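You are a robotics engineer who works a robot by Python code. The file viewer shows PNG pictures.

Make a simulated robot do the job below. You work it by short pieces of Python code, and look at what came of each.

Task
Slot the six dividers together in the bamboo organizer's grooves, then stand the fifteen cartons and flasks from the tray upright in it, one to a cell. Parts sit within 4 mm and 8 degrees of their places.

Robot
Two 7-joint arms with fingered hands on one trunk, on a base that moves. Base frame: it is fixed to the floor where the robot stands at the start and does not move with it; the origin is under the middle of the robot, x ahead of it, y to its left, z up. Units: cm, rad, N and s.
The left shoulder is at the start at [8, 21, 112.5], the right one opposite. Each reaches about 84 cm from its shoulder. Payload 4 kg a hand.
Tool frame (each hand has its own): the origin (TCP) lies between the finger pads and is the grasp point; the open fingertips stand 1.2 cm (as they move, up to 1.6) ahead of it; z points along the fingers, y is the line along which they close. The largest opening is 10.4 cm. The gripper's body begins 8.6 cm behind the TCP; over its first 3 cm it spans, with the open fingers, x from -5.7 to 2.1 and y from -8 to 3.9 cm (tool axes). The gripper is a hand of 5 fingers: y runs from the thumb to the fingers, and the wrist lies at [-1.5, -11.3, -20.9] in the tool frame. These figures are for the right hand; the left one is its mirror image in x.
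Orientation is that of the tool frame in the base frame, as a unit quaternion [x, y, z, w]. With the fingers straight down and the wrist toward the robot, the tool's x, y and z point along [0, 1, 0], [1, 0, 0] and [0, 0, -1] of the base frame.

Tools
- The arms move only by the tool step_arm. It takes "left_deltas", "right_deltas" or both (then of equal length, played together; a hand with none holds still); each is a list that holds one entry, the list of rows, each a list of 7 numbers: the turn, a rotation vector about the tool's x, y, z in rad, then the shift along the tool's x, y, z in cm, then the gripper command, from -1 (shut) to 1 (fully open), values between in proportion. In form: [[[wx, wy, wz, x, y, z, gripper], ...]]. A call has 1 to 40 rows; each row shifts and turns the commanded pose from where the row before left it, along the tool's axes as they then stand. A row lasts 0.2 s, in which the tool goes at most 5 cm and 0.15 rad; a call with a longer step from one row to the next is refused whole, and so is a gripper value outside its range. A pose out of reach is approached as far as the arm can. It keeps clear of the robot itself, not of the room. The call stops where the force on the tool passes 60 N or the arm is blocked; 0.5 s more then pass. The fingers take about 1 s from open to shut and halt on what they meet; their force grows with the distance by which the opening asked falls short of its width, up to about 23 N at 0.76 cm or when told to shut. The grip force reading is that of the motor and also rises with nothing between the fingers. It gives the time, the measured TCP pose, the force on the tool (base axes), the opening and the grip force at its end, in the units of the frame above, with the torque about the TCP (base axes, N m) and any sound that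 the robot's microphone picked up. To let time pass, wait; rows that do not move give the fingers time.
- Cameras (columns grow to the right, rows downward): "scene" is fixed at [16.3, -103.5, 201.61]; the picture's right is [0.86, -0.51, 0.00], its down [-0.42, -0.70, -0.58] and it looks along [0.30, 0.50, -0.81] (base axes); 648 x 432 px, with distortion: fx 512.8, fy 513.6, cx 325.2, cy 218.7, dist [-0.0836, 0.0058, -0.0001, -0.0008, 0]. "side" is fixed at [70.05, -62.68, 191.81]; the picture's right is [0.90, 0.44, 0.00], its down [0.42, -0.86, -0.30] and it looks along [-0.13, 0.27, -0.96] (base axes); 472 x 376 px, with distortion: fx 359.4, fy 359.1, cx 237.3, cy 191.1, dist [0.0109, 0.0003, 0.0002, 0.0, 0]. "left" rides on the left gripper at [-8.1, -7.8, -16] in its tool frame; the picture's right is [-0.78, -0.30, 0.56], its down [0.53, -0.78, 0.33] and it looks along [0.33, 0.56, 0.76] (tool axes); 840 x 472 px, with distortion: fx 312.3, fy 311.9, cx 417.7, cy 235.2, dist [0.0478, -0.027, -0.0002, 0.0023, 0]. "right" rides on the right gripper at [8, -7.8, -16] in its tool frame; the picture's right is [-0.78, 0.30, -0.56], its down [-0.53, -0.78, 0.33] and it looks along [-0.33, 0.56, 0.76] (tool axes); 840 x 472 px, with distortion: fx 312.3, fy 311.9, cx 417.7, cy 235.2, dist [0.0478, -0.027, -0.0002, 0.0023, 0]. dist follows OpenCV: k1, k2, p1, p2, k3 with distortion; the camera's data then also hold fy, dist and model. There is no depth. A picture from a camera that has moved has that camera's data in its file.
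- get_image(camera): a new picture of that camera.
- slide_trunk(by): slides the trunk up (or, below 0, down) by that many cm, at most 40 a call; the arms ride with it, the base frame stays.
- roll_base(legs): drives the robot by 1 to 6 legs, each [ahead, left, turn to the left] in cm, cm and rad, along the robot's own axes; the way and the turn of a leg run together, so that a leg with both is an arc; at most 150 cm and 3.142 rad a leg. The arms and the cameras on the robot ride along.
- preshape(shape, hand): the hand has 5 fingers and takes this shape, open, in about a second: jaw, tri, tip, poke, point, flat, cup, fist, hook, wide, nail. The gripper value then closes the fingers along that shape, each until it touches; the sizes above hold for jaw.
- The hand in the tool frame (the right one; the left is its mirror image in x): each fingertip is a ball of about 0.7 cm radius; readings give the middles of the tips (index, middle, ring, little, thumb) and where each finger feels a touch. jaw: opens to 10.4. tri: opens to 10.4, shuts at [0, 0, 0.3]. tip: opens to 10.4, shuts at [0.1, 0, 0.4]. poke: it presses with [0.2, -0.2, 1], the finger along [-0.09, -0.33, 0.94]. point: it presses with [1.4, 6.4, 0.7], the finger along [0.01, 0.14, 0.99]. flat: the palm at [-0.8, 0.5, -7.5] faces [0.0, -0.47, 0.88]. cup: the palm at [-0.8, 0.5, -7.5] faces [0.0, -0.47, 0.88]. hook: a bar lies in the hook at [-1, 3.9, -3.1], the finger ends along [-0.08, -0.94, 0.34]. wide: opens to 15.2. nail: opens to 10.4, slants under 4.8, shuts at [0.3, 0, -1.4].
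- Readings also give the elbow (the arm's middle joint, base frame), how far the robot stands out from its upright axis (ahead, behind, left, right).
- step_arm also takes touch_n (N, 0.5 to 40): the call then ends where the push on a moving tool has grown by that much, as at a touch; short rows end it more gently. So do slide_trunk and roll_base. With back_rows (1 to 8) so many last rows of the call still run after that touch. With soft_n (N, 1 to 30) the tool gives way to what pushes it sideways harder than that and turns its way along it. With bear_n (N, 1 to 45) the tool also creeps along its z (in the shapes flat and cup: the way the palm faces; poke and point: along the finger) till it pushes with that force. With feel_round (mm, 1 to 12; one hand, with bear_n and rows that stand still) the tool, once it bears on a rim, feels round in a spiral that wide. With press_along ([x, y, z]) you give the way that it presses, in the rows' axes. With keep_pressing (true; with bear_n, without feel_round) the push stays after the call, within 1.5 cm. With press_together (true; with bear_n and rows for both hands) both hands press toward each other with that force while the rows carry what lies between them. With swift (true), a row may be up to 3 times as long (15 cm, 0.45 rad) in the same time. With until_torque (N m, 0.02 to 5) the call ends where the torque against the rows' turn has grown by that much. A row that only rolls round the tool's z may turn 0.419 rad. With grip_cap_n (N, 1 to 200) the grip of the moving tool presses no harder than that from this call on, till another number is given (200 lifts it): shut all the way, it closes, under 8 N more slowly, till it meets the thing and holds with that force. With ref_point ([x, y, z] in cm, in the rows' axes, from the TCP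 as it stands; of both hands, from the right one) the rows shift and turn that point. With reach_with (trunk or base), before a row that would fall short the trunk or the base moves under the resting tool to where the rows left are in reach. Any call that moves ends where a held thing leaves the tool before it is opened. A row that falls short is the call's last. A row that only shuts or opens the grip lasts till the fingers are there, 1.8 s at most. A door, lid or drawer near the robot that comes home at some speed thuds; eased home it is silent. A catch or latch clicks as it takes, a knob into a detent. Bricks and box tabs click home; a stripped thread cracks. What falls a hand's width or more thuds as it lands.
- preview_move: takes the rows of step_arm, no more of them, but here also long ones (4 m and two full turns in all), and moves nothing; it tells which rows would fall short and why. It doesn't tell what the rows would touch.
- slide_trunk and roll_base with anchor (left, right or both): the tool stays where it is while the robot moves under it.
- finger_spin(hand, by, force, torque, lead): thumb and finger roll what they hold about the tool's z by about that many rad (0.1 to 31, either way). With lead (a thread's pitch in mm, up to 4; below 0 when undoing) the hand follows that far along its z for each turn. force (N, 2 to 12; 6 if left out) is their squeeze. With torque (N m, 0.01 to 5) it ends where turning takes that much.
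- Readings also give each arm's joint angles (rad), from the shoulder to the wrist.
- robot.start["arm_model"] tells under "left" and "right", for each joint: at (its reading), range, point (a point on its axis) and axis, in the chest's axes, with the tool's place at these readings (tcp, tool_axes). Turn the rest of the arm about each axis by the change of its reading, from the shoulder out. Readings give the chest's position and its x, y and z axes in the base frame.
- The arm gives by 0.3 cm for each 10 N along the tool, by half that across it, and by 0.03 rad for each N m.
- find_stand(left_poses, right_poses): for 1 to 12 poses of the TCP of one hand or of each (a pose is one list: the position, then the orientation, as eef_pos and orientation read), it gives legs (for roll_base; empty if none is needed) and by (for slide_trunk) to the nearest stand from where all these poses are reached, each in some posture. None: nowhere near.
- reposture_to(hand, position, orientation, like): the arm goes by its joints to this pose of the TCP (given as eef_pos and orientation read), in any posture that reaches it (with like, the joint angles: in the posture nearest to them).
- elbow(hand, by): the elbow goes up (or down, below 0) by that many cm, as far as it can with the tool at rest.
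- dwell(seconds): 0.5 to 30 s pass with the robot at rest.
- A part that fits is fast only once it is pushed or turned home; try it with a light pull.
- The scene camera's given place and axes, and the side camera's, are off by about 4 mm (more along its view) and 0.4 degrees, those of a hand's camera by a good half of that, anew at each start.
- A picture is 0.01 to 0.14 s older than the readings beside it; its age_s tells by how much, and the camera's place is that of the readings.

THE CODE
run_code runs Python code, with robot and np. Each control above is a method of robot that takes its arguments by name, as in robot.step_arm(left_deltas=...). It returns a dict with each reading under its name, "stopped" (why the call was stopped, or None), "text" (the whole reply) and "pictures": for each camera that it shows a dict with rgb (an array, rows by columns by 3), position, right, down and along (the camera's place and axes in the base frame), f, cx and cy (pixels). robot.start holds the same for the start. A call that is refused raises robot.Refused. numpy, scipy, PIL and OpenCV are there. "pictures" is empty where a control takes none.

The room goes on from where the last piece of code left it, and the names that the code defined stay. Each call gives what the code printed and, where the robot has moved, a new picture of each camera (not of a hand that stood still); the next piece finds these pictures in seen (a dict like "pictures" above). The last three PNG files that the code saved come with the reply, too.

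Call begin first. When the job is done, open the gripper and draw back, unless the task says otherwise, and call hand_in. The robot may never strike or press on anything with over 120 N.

Request:
begin()

```text
The code runs in /workdir/runs/start0.
time_s: 0.0
left_eef_pos: [59.44, 4.72, 110.68]
left_orientation: [0.707, 0.707, 0.0, -0.002]
left_contact_force: [-0.2, 0.0, 0.4]
left_torque: [-0.02, -0.03, 0.02]
left_gripper_width: 10.37
left_grip_force: 0.0
left_shape: jaw
left_fingertips: [[-0.56, 5.77, 0.3], [1.12, 5.88, 0.4], [2.78, 6.05, -0.03], [4.29, 5.69, -1.89], [-0.01, -5.88, 0.19]]
left_joint angles: [-0.311, 1.377, -0.066, 1.241, -0.154, -1.998, 0.236]
left_elbow: [35.66, 12.13, 104.47]
right_eef_pos: [36.27, -39.48, 100.68]
right_orientation: [0.707, 0.708, 0.0, 0.0]
right_contact_force: [0.1, 0.0, -0.6]
right_torque: [-0.02, -0.02, 0.01]
right_gripper_width: 10.35
right_grip_force: 0.0
right_shape: jaw
right_fingertips: [[0.53, 5.78, 0.3], [-1.13, 5.88, 0.4], [-2.81, 5.96, 0.06], [-4.3, 5.7, -1.88], [-0.03, -5.87, 0.16]]
right_joint angles: [1.375, 1.004, -0.557, 2.056, 1.147, -2.012, 0.089]
right_elbow: [11.58, -45.35, 94.83]
trunk travel left (down, up): [-50.0, 34.0]
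robot x, y, heading: [-0.1, -0.01, 0.002]
stands out: [67.0, 27.0, 29.0, 52.3]
chest position: [0.39, -0.07, 112.49]
chest axes: [[1.0, 0.0, -0.0025], [0.0, 1.0, 0.0014], [0.0025, -0.0014, 1.0]]
at 0 s; pictures: scene, right, left, side
```

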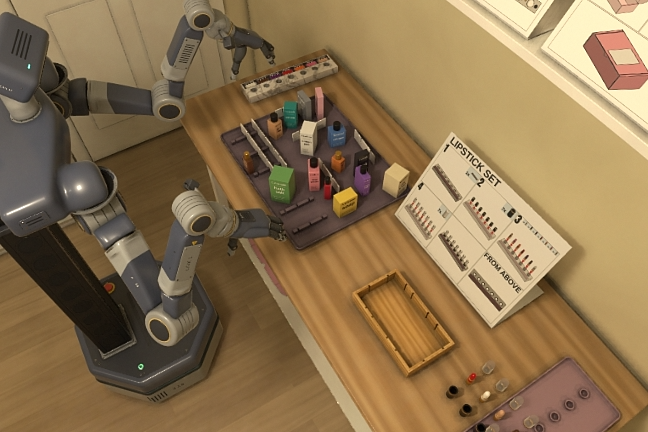

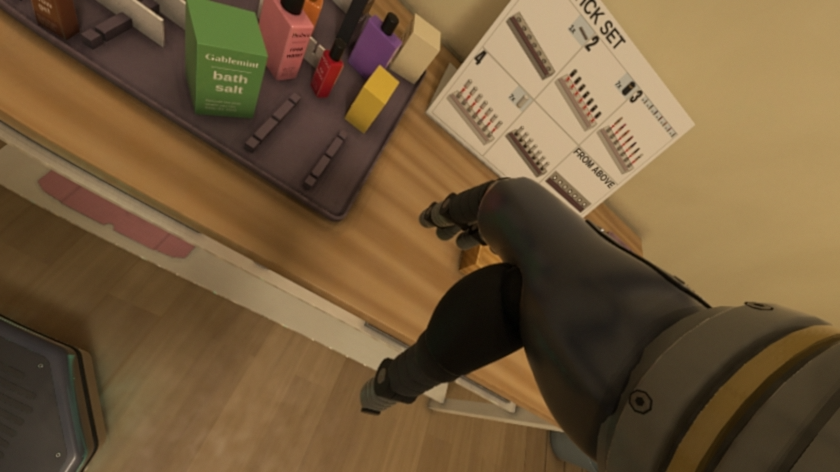

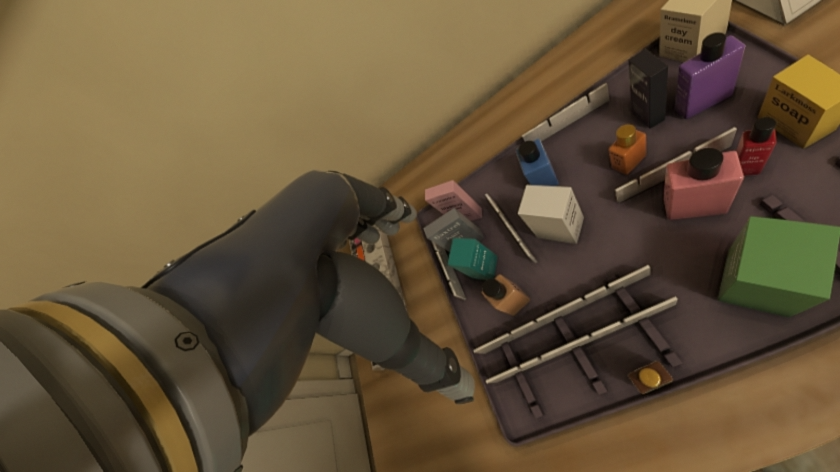

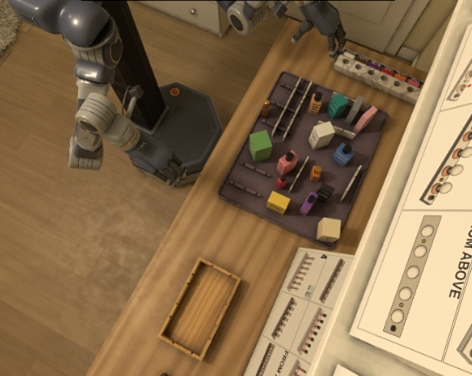

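```python
import cv2, json
from PIL import Image
print(robot.start.keys())
P=robot.start['pictures']
for k,v in P.items():
    print(k,{a:(b if a!='rgb' else b.shape) for a,b in v.items()})
def crop(pic,x0,y0,x1,y1,s,name):
    im=pic['rgb'] if isinstance(pic,dict) else pic
    im=im[y0:y1,x0:x1]
    im=cv2.resize(im,None,fx=s,fy=s,interpolation=cv2.INTER_CUBIC)
    Image.fromarray(im).save(name)
crop(P['scene'],200,60,440,270,5,'a.png')
crop(P['side'],200,50,410,260,5,'b.png')
crop(P['scene'],330,250,480,390,7,'c.png')
print(json.dumps(robot.start['arm_model'],default=lambda x:x.tolist()))
```

```text
dict_keys(['stopped', 'text', 'time_s', 'left_eef_pos', 'left_orientation', 'left_contact_force', 'left_torque', 'left_gripper_width', 'left_grip_force', 'left_shape', 'left_fingertips', 'left_joint angles', 'left_elbow', 'right_eef_pos', 'right_orientation', 'right_contact_force', 'right_torque', 'right_gripper_width', 'right_grip_force', 'right_shape', 'right_fingertips', 'right_joint angles', 'right_elbow', 'trunk travel left (down, up)', 'robot x, y, heading', 'stands out', 'chest position', 'chest axes', 'pictures', 'arm_model'])
scene {'position': array([  16.3 , -103.5 ,  201.61]), 'right': array([ 0.8578, -0.514 ,  0.    ]), 'down': array([-0.4184, -0.6983, -0.5808]), 'along': array([ 0.2985,  0.4982, -0.8141]), 'f': 512.8, 'cx': 325.2, 'cy': 218.7, 'fy': 513.6, 'dist': array([-0.0836,  0.0058, -0.0001, -0.0008,  0.    ]), 'model': 'radial', 'age_s': 0.075, 'rgb': (432, 648, 3)}
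right {'position': array([ 28.49, -31.56, 116.58]), 'right': array([ 0.2967, -0.7764,  0.5561]), 'down': array([-0.7767, -0.535 , -0.3325]), 'along': array([ 0.5556, -0.3332, -0.7618]), 'f': 312.3, 'cx': 417.7, 'cy': 235.2, 'fy': 311.9, 'dist': array([ 0.0478, -0.027 , -0.0002,  0.0023,  0.    ]), 'model': 'radial', 'age_s': 0.045, 'rgb': (472, 840, 3)}
left {'position': array([ 51.64,  -3.57, 126.56]), 'right': array([-0.2956, -0.7755, -0.5579]), 'down': array([-0.7773,  0.5347, -0.3315]), 'along': array([ 0.5554,  0.3356, -0.7608]), 'f': 312.3, 'cx': 417.7, 'cy': 235.2, 'fy': 311.9, 'dist': array([ 0.0478, -0.027 , -0.0002,  0.0023,  0.    ]), 'model': 'radial', 'age_s': 0.036, 'rgb': (472, 840, 3)}
side {'position': array([ 70.05, -62.68, 191.81]), 'right': array([0.8982, 0.4395, 0.    ]), 'down': array([ 0.4197, -0.8579, -0.2964]), 'along': array([-0.1303,  0.2663, -0.9551]), 'f': 359.4, 'cx': 237.3, 'cy': 191.1, 'fy': 359.1, 'dist': array([0.0109, 0.0003, 0.0002, 0.    , 0.    ]), 'model': 'radial', 'age_s': 0.093, 'rgb': (376, 472, 3)}
{"left": {"at": [-0.31067, 1.37654, -0.0665, 1.24145, -0.15359, -1.99805, 0.23614], "range": [[-1.8675, 1.8675], [-1.15192, 2.16421], [-2.56563, 2.56563], [0.03491, 2.56563], [-2.86234, 2.86234], [-2.00713, 2.00713], [-3.00197, 3.00197]], "point": [[7.7, 21.16, 7.0], [7.72, 21.15, 0.0], [16.13, 18.45, -1.71], [35.44, 12.39, -7.67], [38.14, 10.85, 1.63], [47.4, 6.53, 19.29], [51.64, 6.53, 13.71]], "axis": [[-0.0025, 0.0014, 1.0], [-0.3057, -0.9521, 0.0005], [-0.9347, 0.3002, 0.1903], [-0.3171, -0.9462, -0.0647], [-0.4543, 0.2114, -0.8654], [-0.186, -0.9725, -0.14], [-0.6047, 0.001, 0.7965]], "slides": [false, false, false, false, false, false, false], "tcp": [58.82, 5.01, -1.59], "tool_axes": [[-0.0004, 1.0, -0.0016], [1.0, 0.0004, 0.0036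], [0.0036, -0.0016, -1.0]]}, "right": {"at": [1.37462, 1.00269, -0.55659, 2.056, 1.14651, -2.01306, 0.08849], "range": [[-1.8675, 1.8675], [-1.15192, 2.16421], [-2.56563, 2.56563], [0.03491, 2.56563], [-2.86234, 2.86234], [-2.00713, 2.00713], [-3.00197, 3.00197]], "point": [[7.7, -20.84, 7.06], [7.72, -20.85, 0.06], [9.21, -28.29, -4.77], [11.48, -44.98, -17.47], [15.02, -42.42, -8.7], [24.37, -40.75, 9.36], [28.6, -40.76, 3.78]], "axis": [[0.0025, -0.0014, -1.0], [-0.9808, -0.195, -0.0022], [0.1657, -0.8275, -0.5365], [-0.7784, -0.4437, 0.444], [0.4583, 0.0816, 0.885], [0.0704, -0.996, 0.0554], [0.6047, -0.0016, -0.7965]], "slides": [false, false, false, false, false, false, false], "tcp": [35.79, -39.29, -11.53], "tool_axes": [[-0.0001, 1.0, -0.002], [1.0, 0.0001, 0.0036], [0.0036, -0.002, -1.0]]}}
at 0 s; pictures: a.png, b.png, c.png
```

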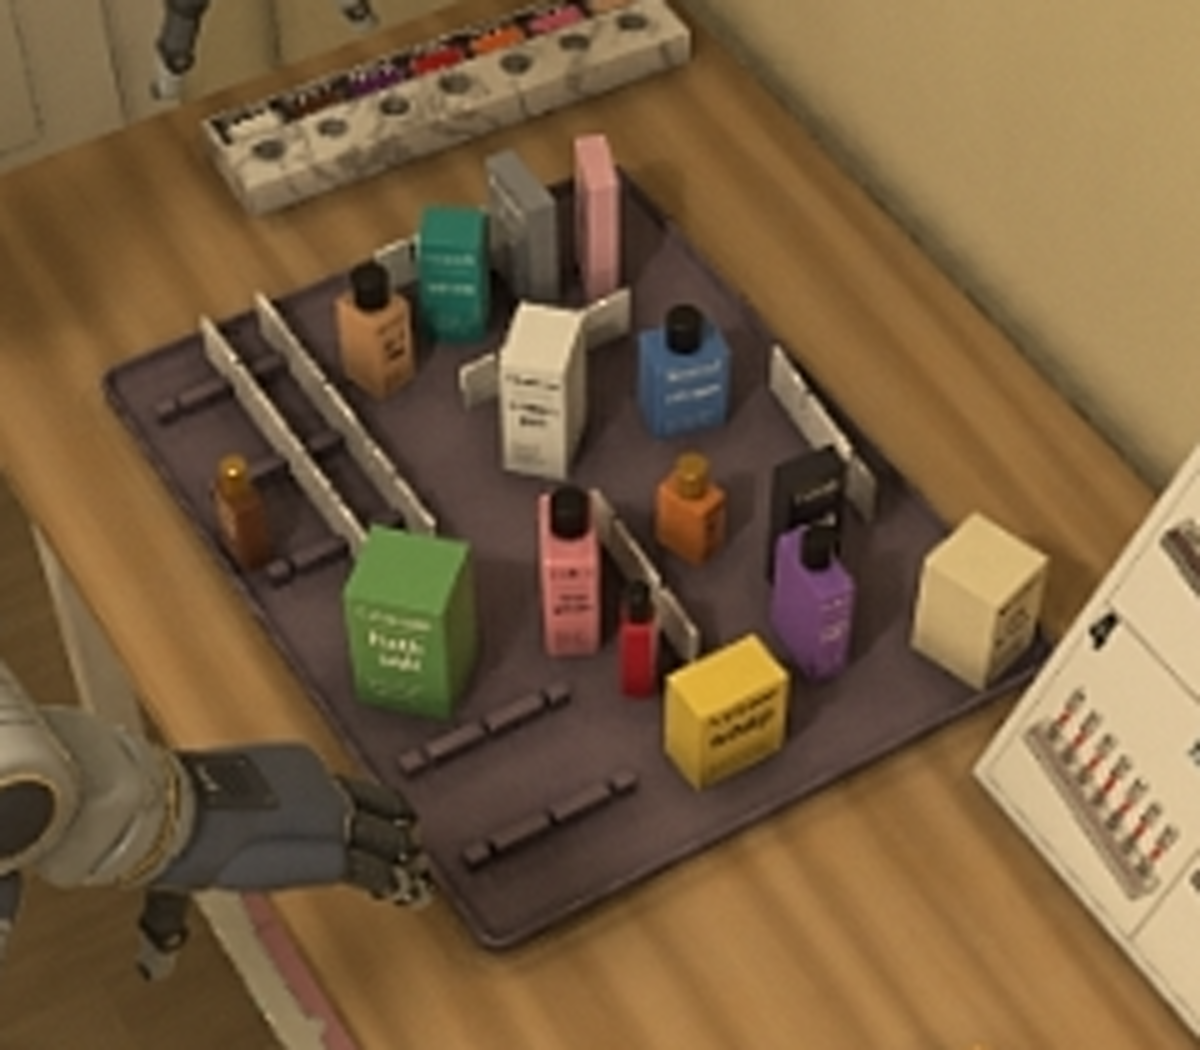

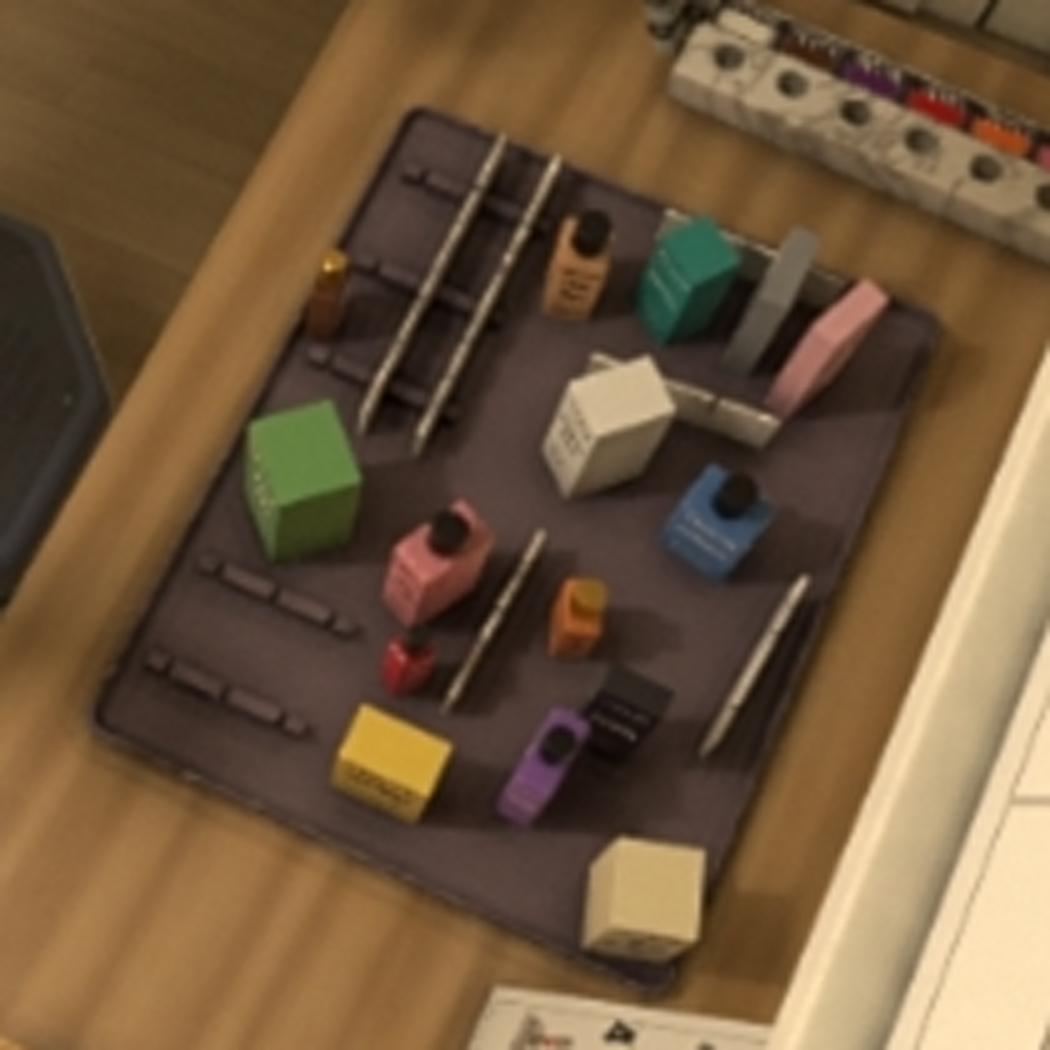

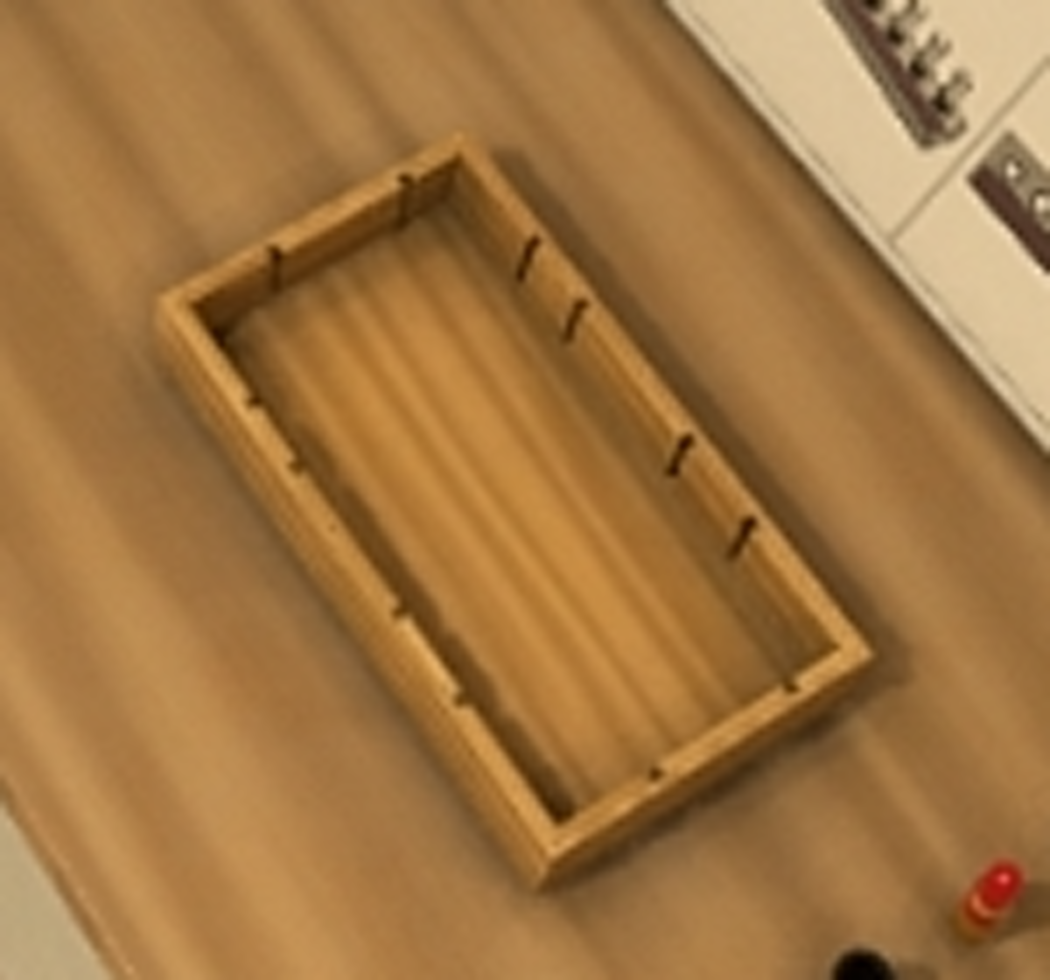

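```python
from scipy.spatial.transform import Rotation as Rot
from scipy.optimize import least_squares
np.set_printoptions(precision=3,suppress=True,linewidth=160)
def camR(c):
    R=np.array([c['right'],c['down'],c['along']],float)
    u,s,vt=np.linalg.svd(R); return u@vt
def camK(c): return np.array([[c['f'],0,c['cx']],[0,c['fy'],c['cy']],[0,0,1.]])
def proj(c,X):
    X=np.atleast_2d(np.array(X,float))
    Xc=(X-c['position'])@camR(c).T
    x=Xc[:,0]/Xc[:,2]; y=Xc[:,1]/Xc[:,2]
    k1,k2,p1,p2,k3=c['dist']; r2=x*x+y*y
    f=1+k1*r2+k2*r2**2+k3*r2**3
    xd=x*f+2*p1*x*y+p2*(r2+2*x*x); yd=y*f+p1*(r2+2*y*y)+2*p2*x*y
    return np.stack([c['f']*xd+c['cx'],c['fy']*yd+c['cy']],1)
def ray(c,uv):
    uv=np.array(uv,float).reshape(-1,1,2)
    n=cv2.undistortPointsIter(uv,camK(c),np.array(c['dist'],float),None,None,(cv2.TERM_CRITERIA_COUNT|cv2.TERM_CRITERIA_EPS,50,1e-9)).reshape(-1,2)
    d=np.c_[n,np.ones(len(n))]@camR(c)
    return d/np.linalg.norm(d,axis=1,keepdims=True)
def onz(c,uv,z):
    d=ray(c,uv); t=(z-c['position'][2])/d[:,2]
    r=c['position']+d*t[:,None]
    return r[0] if len(r)==1 else r
def tri(obs):
    A=np.zeros((3,3));b=np.zeros(3)
    for c,uv in obs:
        d=ray(c,uv)[0];M=np.eye(3)-np.outer(d,d);A+=M;b+=M@c['position']
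    X=np.linalg.solve(A,b)
    return X,[np.round(proj(c,X)[0]-uv,1) for c,uv in obs]
S0=P['scene'];D0=P['side'];L0=P['left'];R0=P['right']
def uc(x,y,x0,y0,s): return (x0+(x+.5)/s-.5,y0+(y+.5)/s-.5)
print('tray corner near right',tri([(S0,uc(492,945,200,60,5)),(D0,uc(97,725,200,50,5)),(R0,(339,218))]))
print('tray corner near left',tri([(S0,uc(106,378,200,60,5)),(D0,uc(412,110,200,50,5)),(L0,(510,441))]))
print('tray corner far left',tri([(S0,uc(620,168,200,60,5)),(D0,uc(940,320,200,50,5))]))
print('org', tri([(S0,uc(160,298,330,250,7)),(D0,(199,258))]))
print('org', tri([(S0,uc(463,135,330,250,7)),(D0,(242,277))]))
print('org', tri([(S0,uc(873,653,330,250,7)),(D0,(202,361))]))
print('org', tri([(S0,uc(547,860,330,250,7)),(D0,(158,337))]))
print('green', tri([(S0,uc(370,528,200,60,5)),(D0,uc(330,402,200,50,5))]))
crop(P['side'],140,245,260,375,7,'c.png')
crop(L0,400,0,840,460,2.5,'b.png')
```

```text
tray corner near right (array([ 49.416, -35.392,  81.346]), [array([3.3, 0.6]), array([-2.1, -1.4]), array([-3.2, -2.4])])
tray corner near left (array([49.378, 15.399, 81.451]), [array([4.3, 0.6]), array([-0.7, -0.3]), array([-2.1, 10.6])])
tray corner far left (array([89.28 , 18.348, 78.952]), [array([1.5, 1.1]), array([-0.1, -1.9])])
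org (array([ 53.856, -55.717,  84.401]), [array([2.8, 1.2]), array([-0.5, -2.6])])
org (array([ 67.769, -55.131,  83.112]), [array([2. , 0.7]), array([-0.4, -2. ])])
org (array([ 67.614, -79.921,  84.419]), [array([2.9, 0.8]), array([-0.5, -2.8])])
org (array([ 53.765, -79.929,  84.111]), [array([3.1, 1. ]), array([-0.4, -2.9])])
green (array([ 54.762, -11.24 ,  89.045]), [array([2. , 1.4]), array([-0.3, -2.3])])
at 0 s; pictures: c.png, b.png
```

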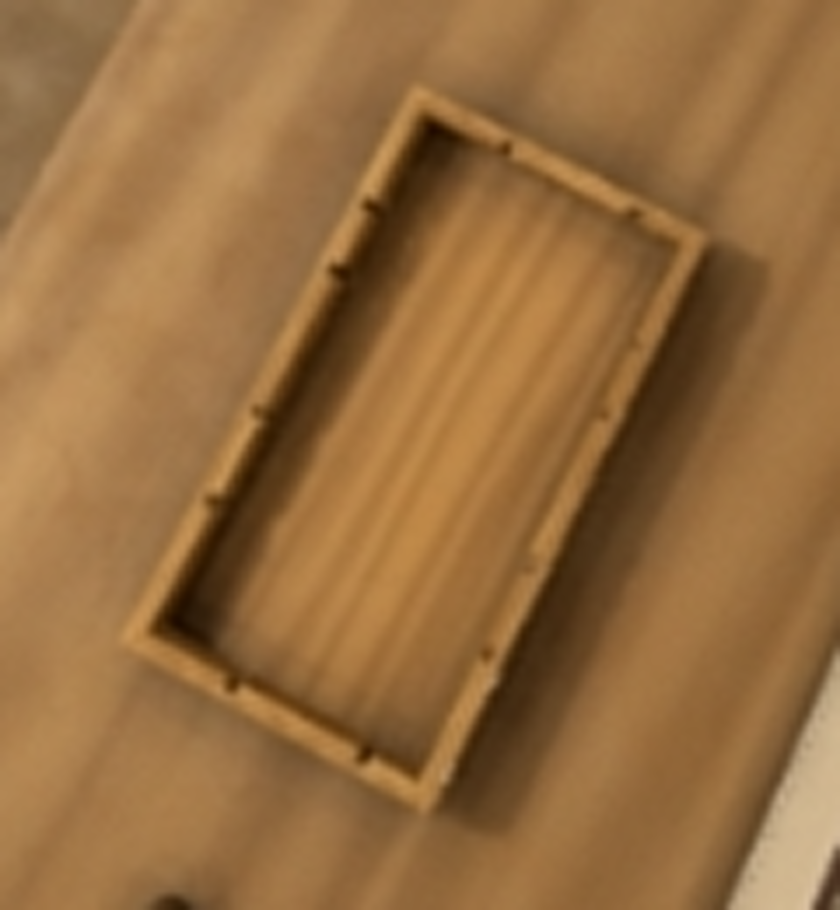

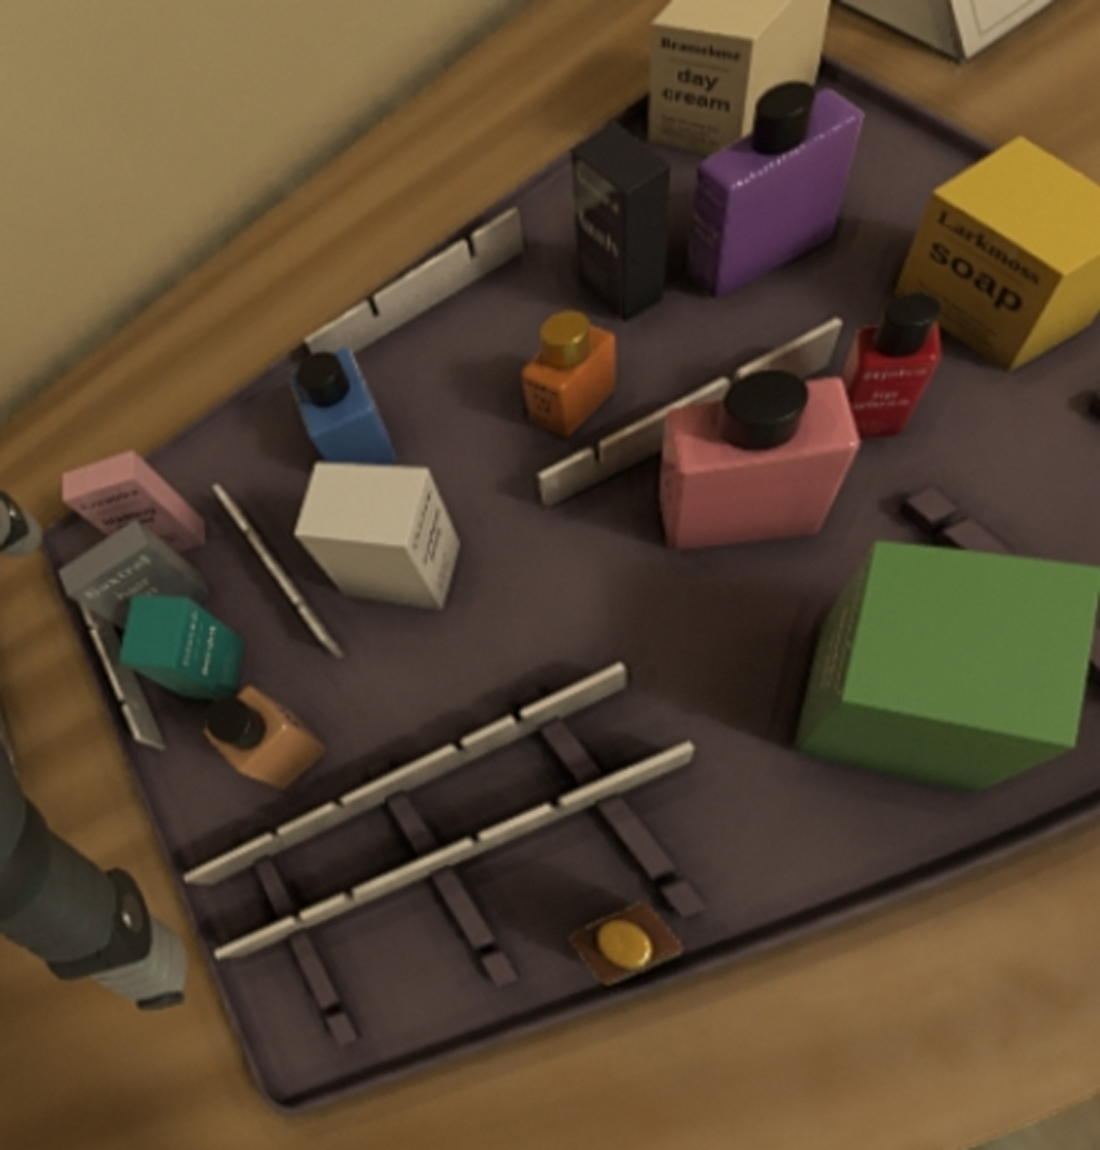

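```python
import time
print([m for m in dir(robot) if not m.startswith('_')])
import os; print(os.getcwd(), os.listdir('.'))
r=robot.get_image(camera='left')
print(r.keys()); print(r['text'])
```

```text
['Refused', 'start']
/workdir/runs/start0 ['now.json', '.link', '.new', 'a.png', '.mark', 'c.png', '.shown', 'printed.txt', 'pics', 'b.png']
dict_keys(['stopped', 'text', 'taken', 'pictures'])
taken
at 0 s; pictures: none, as the robot has not moved
```

```python
print('table front edge',onz(S0,[(184,122),(300,325),(365,428)],80))
print('table back edge',onz(S0,[(326,48),(440,160),(640,385)],80))
print('side front edge',onz(D0,[(281,20),(200,190),(92,370)],80))
crop(S0,0,0,648,432,2,'a.png')
crop(D0,0,0,472,376,2.5,'b.png')
# shelf edge: plane intersection
def plane(c,a,b):
    d=ray(c,[a,b]);n=np.cross(d[0],d[1]);n/=np.linalg.norm(n);return n,n@c['position']
n1,d1=plane(S0,(455,3),(646,148)); n2,d2=plane(D0,(455,0),(315,370))
for y in(-60,0):
    print(np.linalg.solve(np.array([n1,n2,[0,1,0]]),[d1,d2,y]))
print('card top',tri([(S0,(453,133)),(R0,(545,-20))]))
print('card bl',tri([(S0,(395,214)),(R0,(428,110)),(D0,(299,248))]))
print('card tr',tri([(S0,(572,247)),(R0,(694,125))]))
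```

```text
table front edge [[ 40.45   30.182  80.   ]
 [ 38.326 -54.262  80.   ]
 [ 38.576 -84.035  80.   ]]
table back edge [[ 102.769   40.175   80.   ]
 [ 104.137  -28.203   80.   ]
 [ 101.462 -111.726   80.   ]]
side front edge [[ 39.72   37.211  80.   ]
 [ 43.709 -36.515  80.   ]
 [ 41.272 -96.761  80.   ]]
[ 80.257 -60.    150.218]
[ 79.885   0.    149.711]
card top (array([ 93.451, -40.457, 104.578]), [array([1. , 9.5]), array([  2.7, -21. ])])
card bl (array([ 79.292, -39.6  ,  81.225]), [array([3.2, 1. ]), array([-1.2, -1.9]), array([-1.7, -2.1])])
card tr (array([ 93.965, -80.723, 106.661]), [array([-0.3,  2. ]), array([ 0.8, -2.5])])
at 0 s; pictures: a.png, b.png
```

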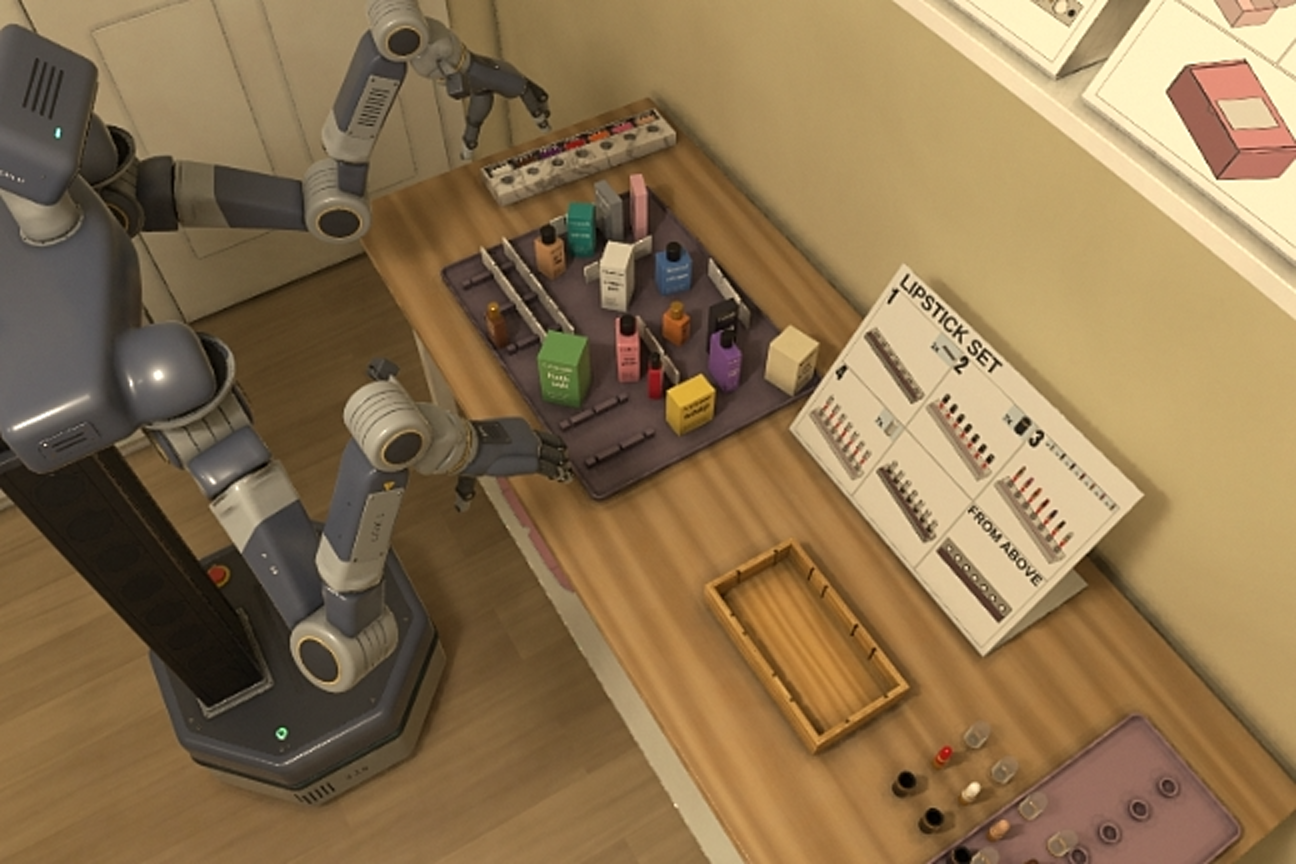

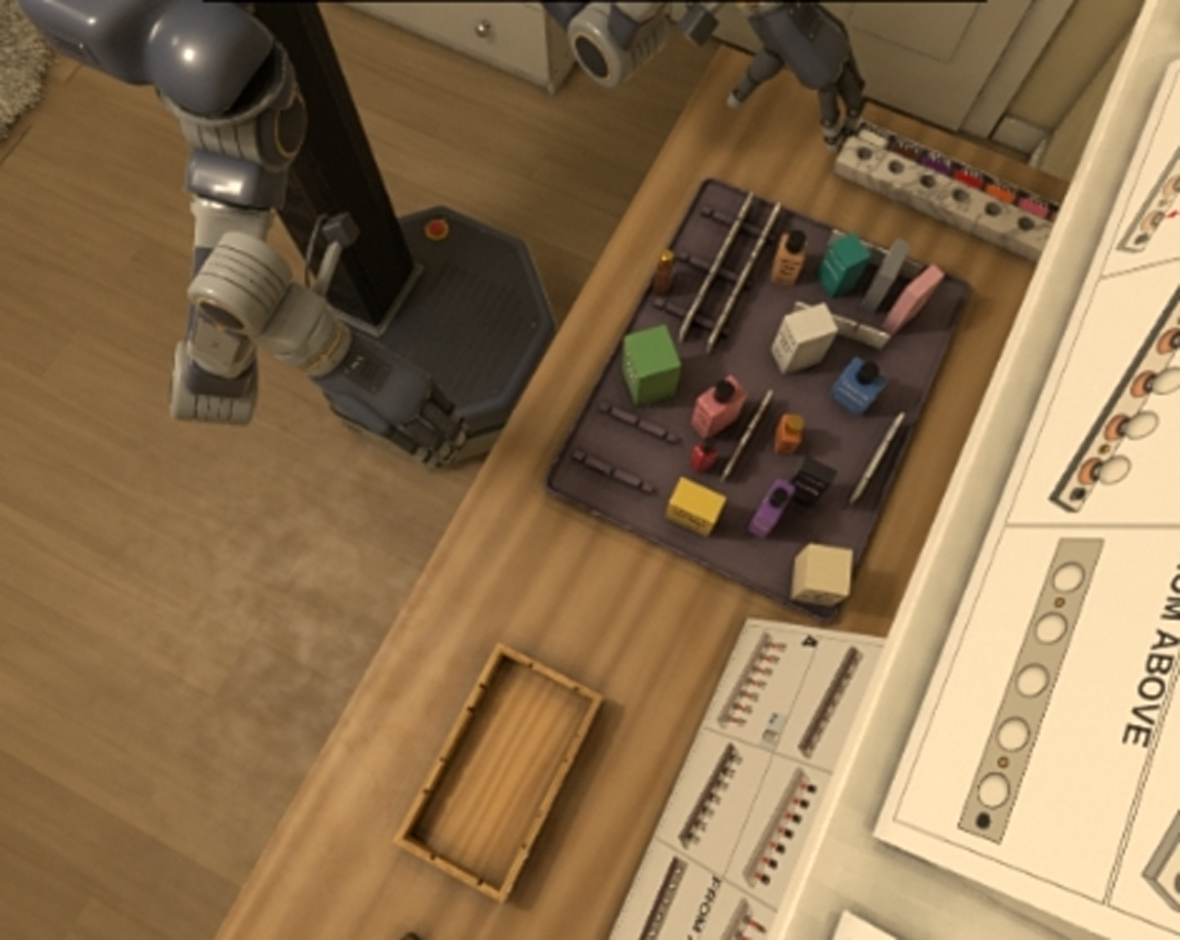

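```python
import pickle
ST=dict(robot.start)
AM=robot.start['arm_model']
def upd(r):
    for k,v in r.items():
        if k not in('pictures','text','taken'): ST[k]=v
    return r
def pose(h):
    return np.array(ST[h+'_eef_pos'],float),Rot.from_quat(ST[h+'_orientation']).as_matrix()
Rdown=np.array([[0,1,0],[1,0,0],[0,0,-1.]])
def Rz(a): return Rot.from_euler('z',a,degrees=True).as_matrix()
def Rx(a): return Rot.from_euler('x',a,degrees=True).as_matrix()
def Ry(a): return Rot.from_euler('y',a,degrees=True).as_matrix()
def RD(yaw): return Rz(yaw)@Rdown
GR={'left':1.0,'right':1.0}
def mkrows(p,R,wps,g,step=4.0,rstep=0.13):
    rows=[]
    for w in wps:
        p1=np.array(w[0],float);R1=w[1] if w[1] is not None else R
        rv=Rot.from_matrix(R.T@R1).as_rotvec()
        n=max(1,int(np.ceil(np.linalg.norm(p1-p)/step)),int(np.ceil(np.linalg.norm(rv)/rstep)))
        dR=Rot.from_rotvec(rv/n).as_matrix();dp=(p1-p)/n
        for i in range(n):
            rows.append(list(rv/n)+list(R.T@dp)+[g]);R=R@dR
        p=p1
    return [[float(x) for x in r] for r in rows]
def brief(h):
    p,R=pose(h)
    return f"{h} p={p} z={R[:,2]} y={R[:,1]} F={np.array(ST[h+'_contact_force'])} w={ST[h+'_gripper_width']} gf={ST[h+'_grip_force']} stop={ST.get('stopped')}"
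def step(h,rows,**kw):
    r=upd(robot.step_arm(**{h+'_deltas':[rows]},**kw))
    return r
def go(h,wps,g=None,st=4.0,rst=0.13,hold=0,v=True,**kw):
    if g is not None: GR[h]=g
    p,R=pose(h)
    rows=mkrows(p,R,wps,GR[h],st,rst)+[[0,0,0,0,0,0,GR[h]]]*hold
    while rows:
        r=step(h,rows[:40],**kw);rows=rows[40:]
        if r['stopped']: break
    if v: print(brief(h),'err',np.array(wps[-1][0])-pose(h)[0])
    return r
def prev(h,wps):
    p,R=pose(h)
    rows=mkrows(p,R,wps,GR[h],8,0.3)
    r=robot.preview_move(**{h+'_deltas':[rows]});print(r['text']);return r
def fk(h,q):
    m=AM[h];R=np.eye(3);t=np.zeros(3);pts=[]
    for i in range(7):
        a=np.array(m['axis'][i]);a/=np.linalg.norm(a);pt=np.array(m['point'][i])
        pts.append(R@pt+t)
        Ri=Rot.from_rotvec(a*(q[i]-m['at'][i])).as_matrix()
        t=t+R@(pt-Ri@pt);R=R@Ri
    return R@np.array(m['tcp'])+t,R@np.array(m['tool_axes']).T,np.array(pts)
print(fk('right',ST['right_joint angles']))
print(fk('right',np.zeros(7)))
r=upd(robot.slide_trunk(by=12))
print(r['text'])
```

```text
(array([ 35.807, -39.297, -11.495]), array([[-0.   ,  1.   ,  0.005],
       [ 1.   ,  0.   , -0.003],
       [-0.003,  0.005, -1.   ]]), array([[  7.7  , -20.84 ,   7.06 ],
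       [  7.72 , -20.85 ,   0.06 ],
       [  9.208, -28.297,  -4.76 ],
       [ 11.475, -45.004, -17.438],
       [ 15.016, -42.433,  -8.671],
       [ 24.368, -40.74 ,   9.386],
       [ 28.603, -40.755,   3.809]]))
(array([  4.385, -19.462, -83.485]), array([[-0.   ,  0.8  , -0.6  ],
       [ 1.   , -0.001, -0.001],
       [-0.001, -0.6  , -0.8  ]]), array([[  7.7  , -20.84 ,   7.06 ],
       [  7.718, -20.847,   0.06 ],
       [  7.735, -20.86 ,  -8.935],
       [  5.789, -20.89 , -29.94 ],
       [  7.806, -20.906, -39.528],
       [  7.858, -20.93 , -59.933],
       [  7.871, -20.938, -66.935]]))
time_s: 2.0
left_eef_pos: [59.51, 4.63, 122.61]
left_orientation: [0.707, 0.707, -0.001, -0.002]
left_contact_force: [0.3, 0.4, 0.4]
left_torque: [0.0, 0.03, -0.02]
left_gripper_width: 10.37
left_grip_force: 0.0
left_shape: jaw
left_fingertips: [[-0.56, 5.77, 0.3], [1.12, 5.88, 0.4], [2.78, 6.05, -0.03], [4.29, 5.69, -1.89], [-0.01, -5.88, 0.19]]
left_joint angles: [-0.309, 1.386, -0.066, 1.232, -0.154, -1.998, 0.236]
left_elbow: [35.57, 12.34, 116.67]
right_eef_pos: [36.26, -39.72, 112.6]
right_orientation: [0.707, 0.708, 0.0, -0.001]
right_contact_force: [-0.1, 0.5, 0.2]
right_torque: [0.01, -0.01, 0.0]
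right_gripper_width: 10.35
right_grip_force: 0.0
right_shape: jaw
right_fingertips: [[0.53, 5.78, 0.3], [-1.13, 5.88, 0.4], [-2.81, 5.96, 0.06], [-4.3, 5.7, -1.88], [-0.03, -5.87, 0.16]]
right_joint angles: [1.374, 1.011, -0.555, 2.053, 1.154, -2.016, 0.093]
right_elbow: [12.05, -45.23, 107.1]
trunk travel left (down, up): [-62.0, 22.0]
robot x, y, heading: [-0.1, -0.01, 0.002]
stands out: [67.1, 27.0, 28.9, 52.5]
chest position: [0.27, -0.19, 124.29]
chest axes: [[1.0, 0.0, -0.0027], [0.0, 1.0, 0.0015], [0.0027, -0.0015, 1.0]]
at 2 s; pictures: scene, right, left, side
```

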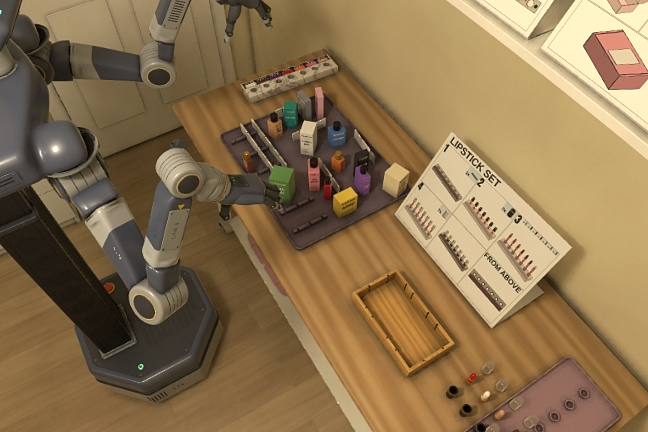

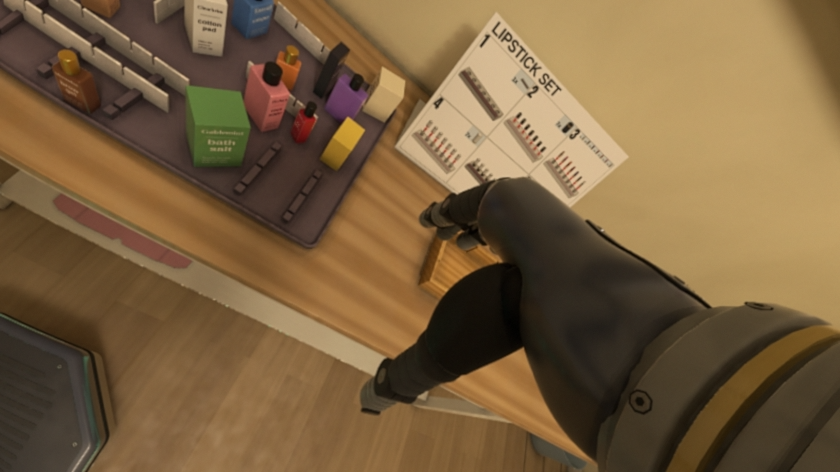

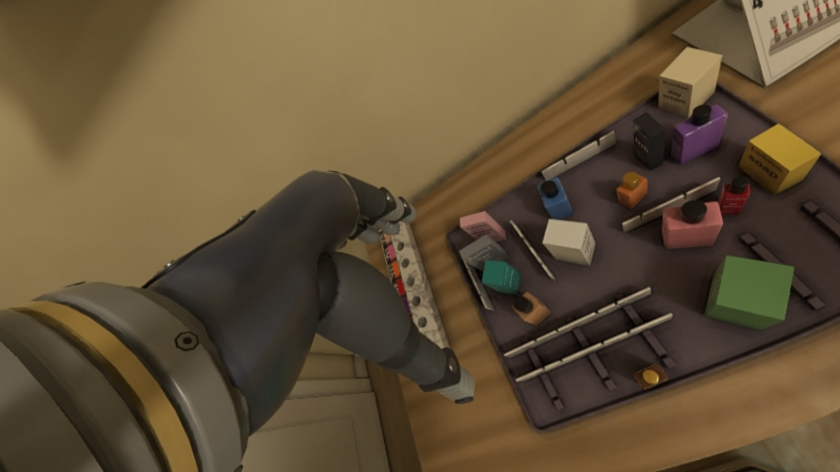

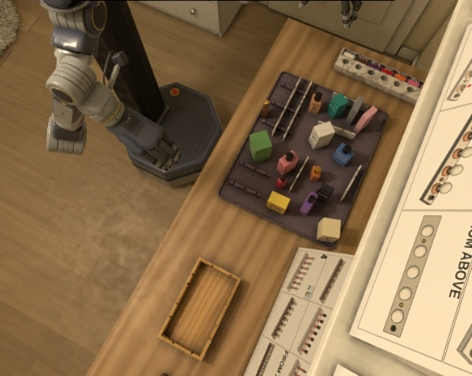

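```python
VIEWS=[]
def snap(cam,tag=''):
    r=robot.get_image(camera=cam);c=dict(r['pictures'][cam]);c['cam']=cam;c['tag']=tag
    if cam in('left','right'):
        c['tp'],c['tR']=pose(cam)
    VIEWS.append(c);return c
snap('left','start');snap('right','start')
r=upd(robot.roll_base(legs=[[6,-30,0]]))
print(r['text'])
```

```text
time_s: 4.8
left_eef_pos: [65.48, -25.77, 122.6]
left_orientation: [0.708, 0.706, 0.001, -0.001]
left_contact_force: [-0.3, 0.7, 1.0]
left_torque: [-0.03, 0.03, -0.01]
left_gripper_width: 10.37
left_grip_force: 0.0
left_shape: jaw
left_fingertips: [[-0.56, 5.77, 0.3], [1.12, 5.88, 0.4], [2.78, 6.05, -0.03], [4.29, 5.69, -1.89], [-0.01, -5.88, 0.19]]
left_joint angles: [-0.311, 1.386, -0.068, 1.236, -0.154, -2.0, 0.236]
left_elbow: [41.78, -18.38, 116.77]
right_eef_pos: [42.18, -69.88, 112.47]
right_orientation: [0.708, 0.706, -0.001, -0.002]
right_contact_force: [0.7, 0.6, 0.2]
right_torque: [0.0, -0.01, 0.04]
right_gripper_width: 10.35
right_grip_force: 0.1
right_shape: jaw
right_fingertips: [[0.53, 5.78, 0.3], [-1.13, 5.88, 0.4], [-2.81, 5.96, 0.06], [-4.3, 5.7, -1.88], [-0.03, -5.87, 0.16]]
right_joint angles: [1.374, 1.012, -0.553, 2.053, 1.155, -2.018, 0.096]
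right_elbow: [17.8, -75.34, 107.05]
trunk travel left (down, up): [-61.7, 22.3]
robot x, y, heading: [5.86, -30.3, -0.004]
stands out: [67.0, 27.0, 28.9, 52.5]
chest position: [6.35, -30.4, 124.19]
chest axes: [[1.0, -0.0035, -0.0026], [0.0035, 1.0, 0.0017], [0.0026, -0.0017, 1.0]]
at 5 s; pictures: scene, right, left, side
```

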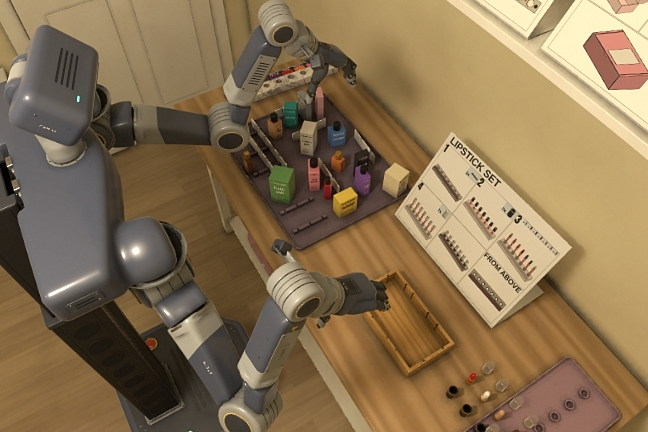

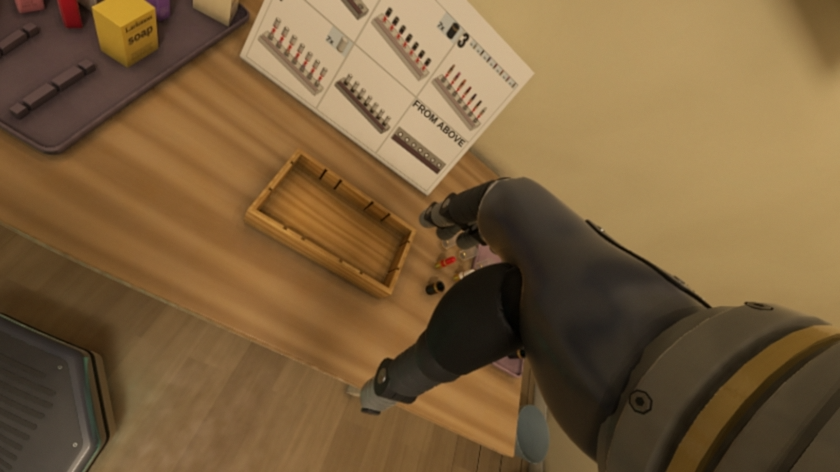

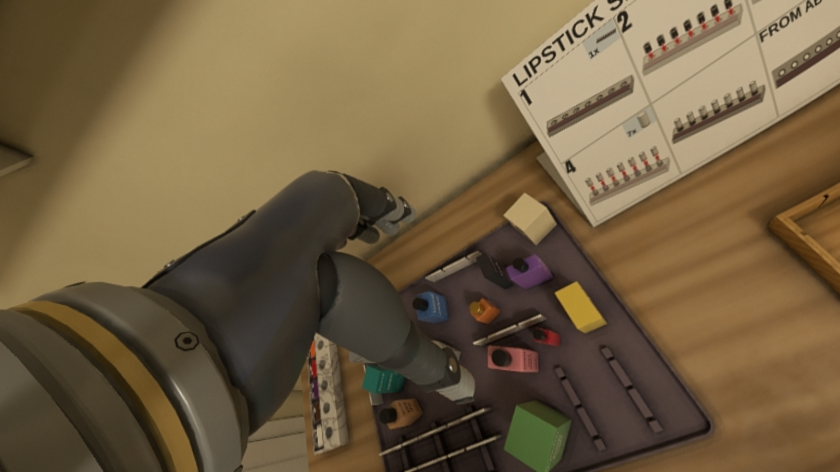

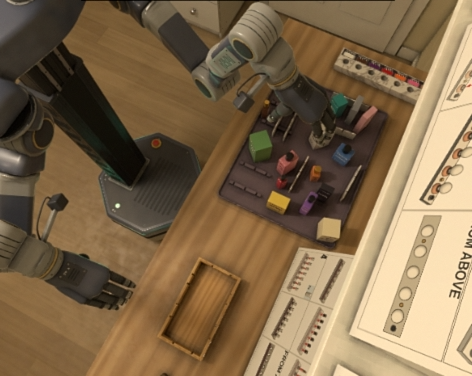

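```python
snap('left','l2');snap('right','org0')
h='right'
for p,yaw in [((52,-76,94),0),((64,-80,95),0),((66,-68,93),0),((62,-62,93),-25),((56,-72,93),30),((64,-66,93),60)]:
    go(h,[(p,RD(yaw))]); snap('right','org')
    print(np.array(ST['right_joint angles']),ST['right_elbow'])
def save(c,name,s=1): 
    im=c['rgb'] if isinstance(c,dict) else c
    if s!=1: im=cv2.resize(im,None,fx=s,fy=s,interpolation=cv2.INTER_CUBIC)
    Image.fromarray(im).save(name)
def mosaic(ims,nc):
    ims=list(ims)
    H=max(i.shape[0] for i in ims);W=max(i.shape[1] for i in ims)
    nr=(len(ims)+nc-1)//nc;M=np.zeros((nr*H,nc*W,3),np.uint8)
    for k,i in enumerate(ims): M[k//nc*H:k//nc*H+i.shape[0],k%nc*W:k%nc*W+i.shape[1]]=i
    return M
save(mosaic([c['rgb'][:,:560] for c in VIEWS[-6:]],3),'a.png')
```

```text
right p=[ 52.07 -76.07  94.01] z=[-0.006  0.003 -1.   ] y=[ 1.     0.    -0.006] F=[ 0.8 -0.3 -0.6] w=10.38 gf=0.0 stop=None err [-0.07  0.07 -0.01]
[ 1.415  0.709 -0.922  1.628  0.813 -1.408 -0.3  ] [15.01, -70.13, 100.9]
right p=[ 63.87 -79.77  95.29] z=[ 0.01  -0.001 -1.   ] y=[ 1.    -0.003  0.01 ] F=[ 0.4  0.6 -0.4] w=10.38 gf=0.0 stop=None err [ 0.13 -0.23 -0.29]
[ 1.063  1.    -0.827  1.103  0.897 -1.211 -0.328] [24.54, -73.28, 107.06]
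right p=[ 66.09 -68.14  92.99] z=[ 0.     0.003 -1.   ] y=[ 1.    -0.003 -0.   ] F=[0.3 0.3 0.7] w=10.38 gf=0.0 stop=None err [-0.09  0.14  0.01]
[ 0.939  0.883 -0.92   1.299  0.705 -1.206 -0.017] [25.84, -70.22, 104.24]
right p=[ 61.79 -62.02  93.19] z=[ 0.    -0.004 -1.   ] y=[ 0.907 -0.421  0.002] F=[-0.3  0.  -0.6] w=10.38 gf=0.1 stop=None err [ 0.21  0.02 -0.19]
[ 0.867  0.721 -0.998  1.614  0.232 -1.461  0.649] [25.01, -67.03, 101.32]
right p=[ 56.09 -72.09  92.98] z=[ 0.001  0.002 -1.   ] y=[0.864 0.504 0.002] F=[ 0.1  0.1 -0.6] w=10.38 gf=0.2 stop=None err [-0.09  0.09  0.02]
[ 1.257  0.859 -0.955  1.365  1.157 -1.401 -0.77 ] [19.21, -72.63, 103.98]
right p=[ 64.05 -66.    92.79] z=[-0.004 -0.001 -1.   ] y=[ 0.499  0.867 -0.003] F=[-0.2 -0.2  0. ] w=10.38 gf=0.0 stop=None err [-0.05  0.    0.21]
[ 0.848  1.101 -0.934  0.859  1.41  -1.464 -1.243] [30.07, -72.03, 109.46]
at 15 s; pictures: scene, right, side, a.png
```

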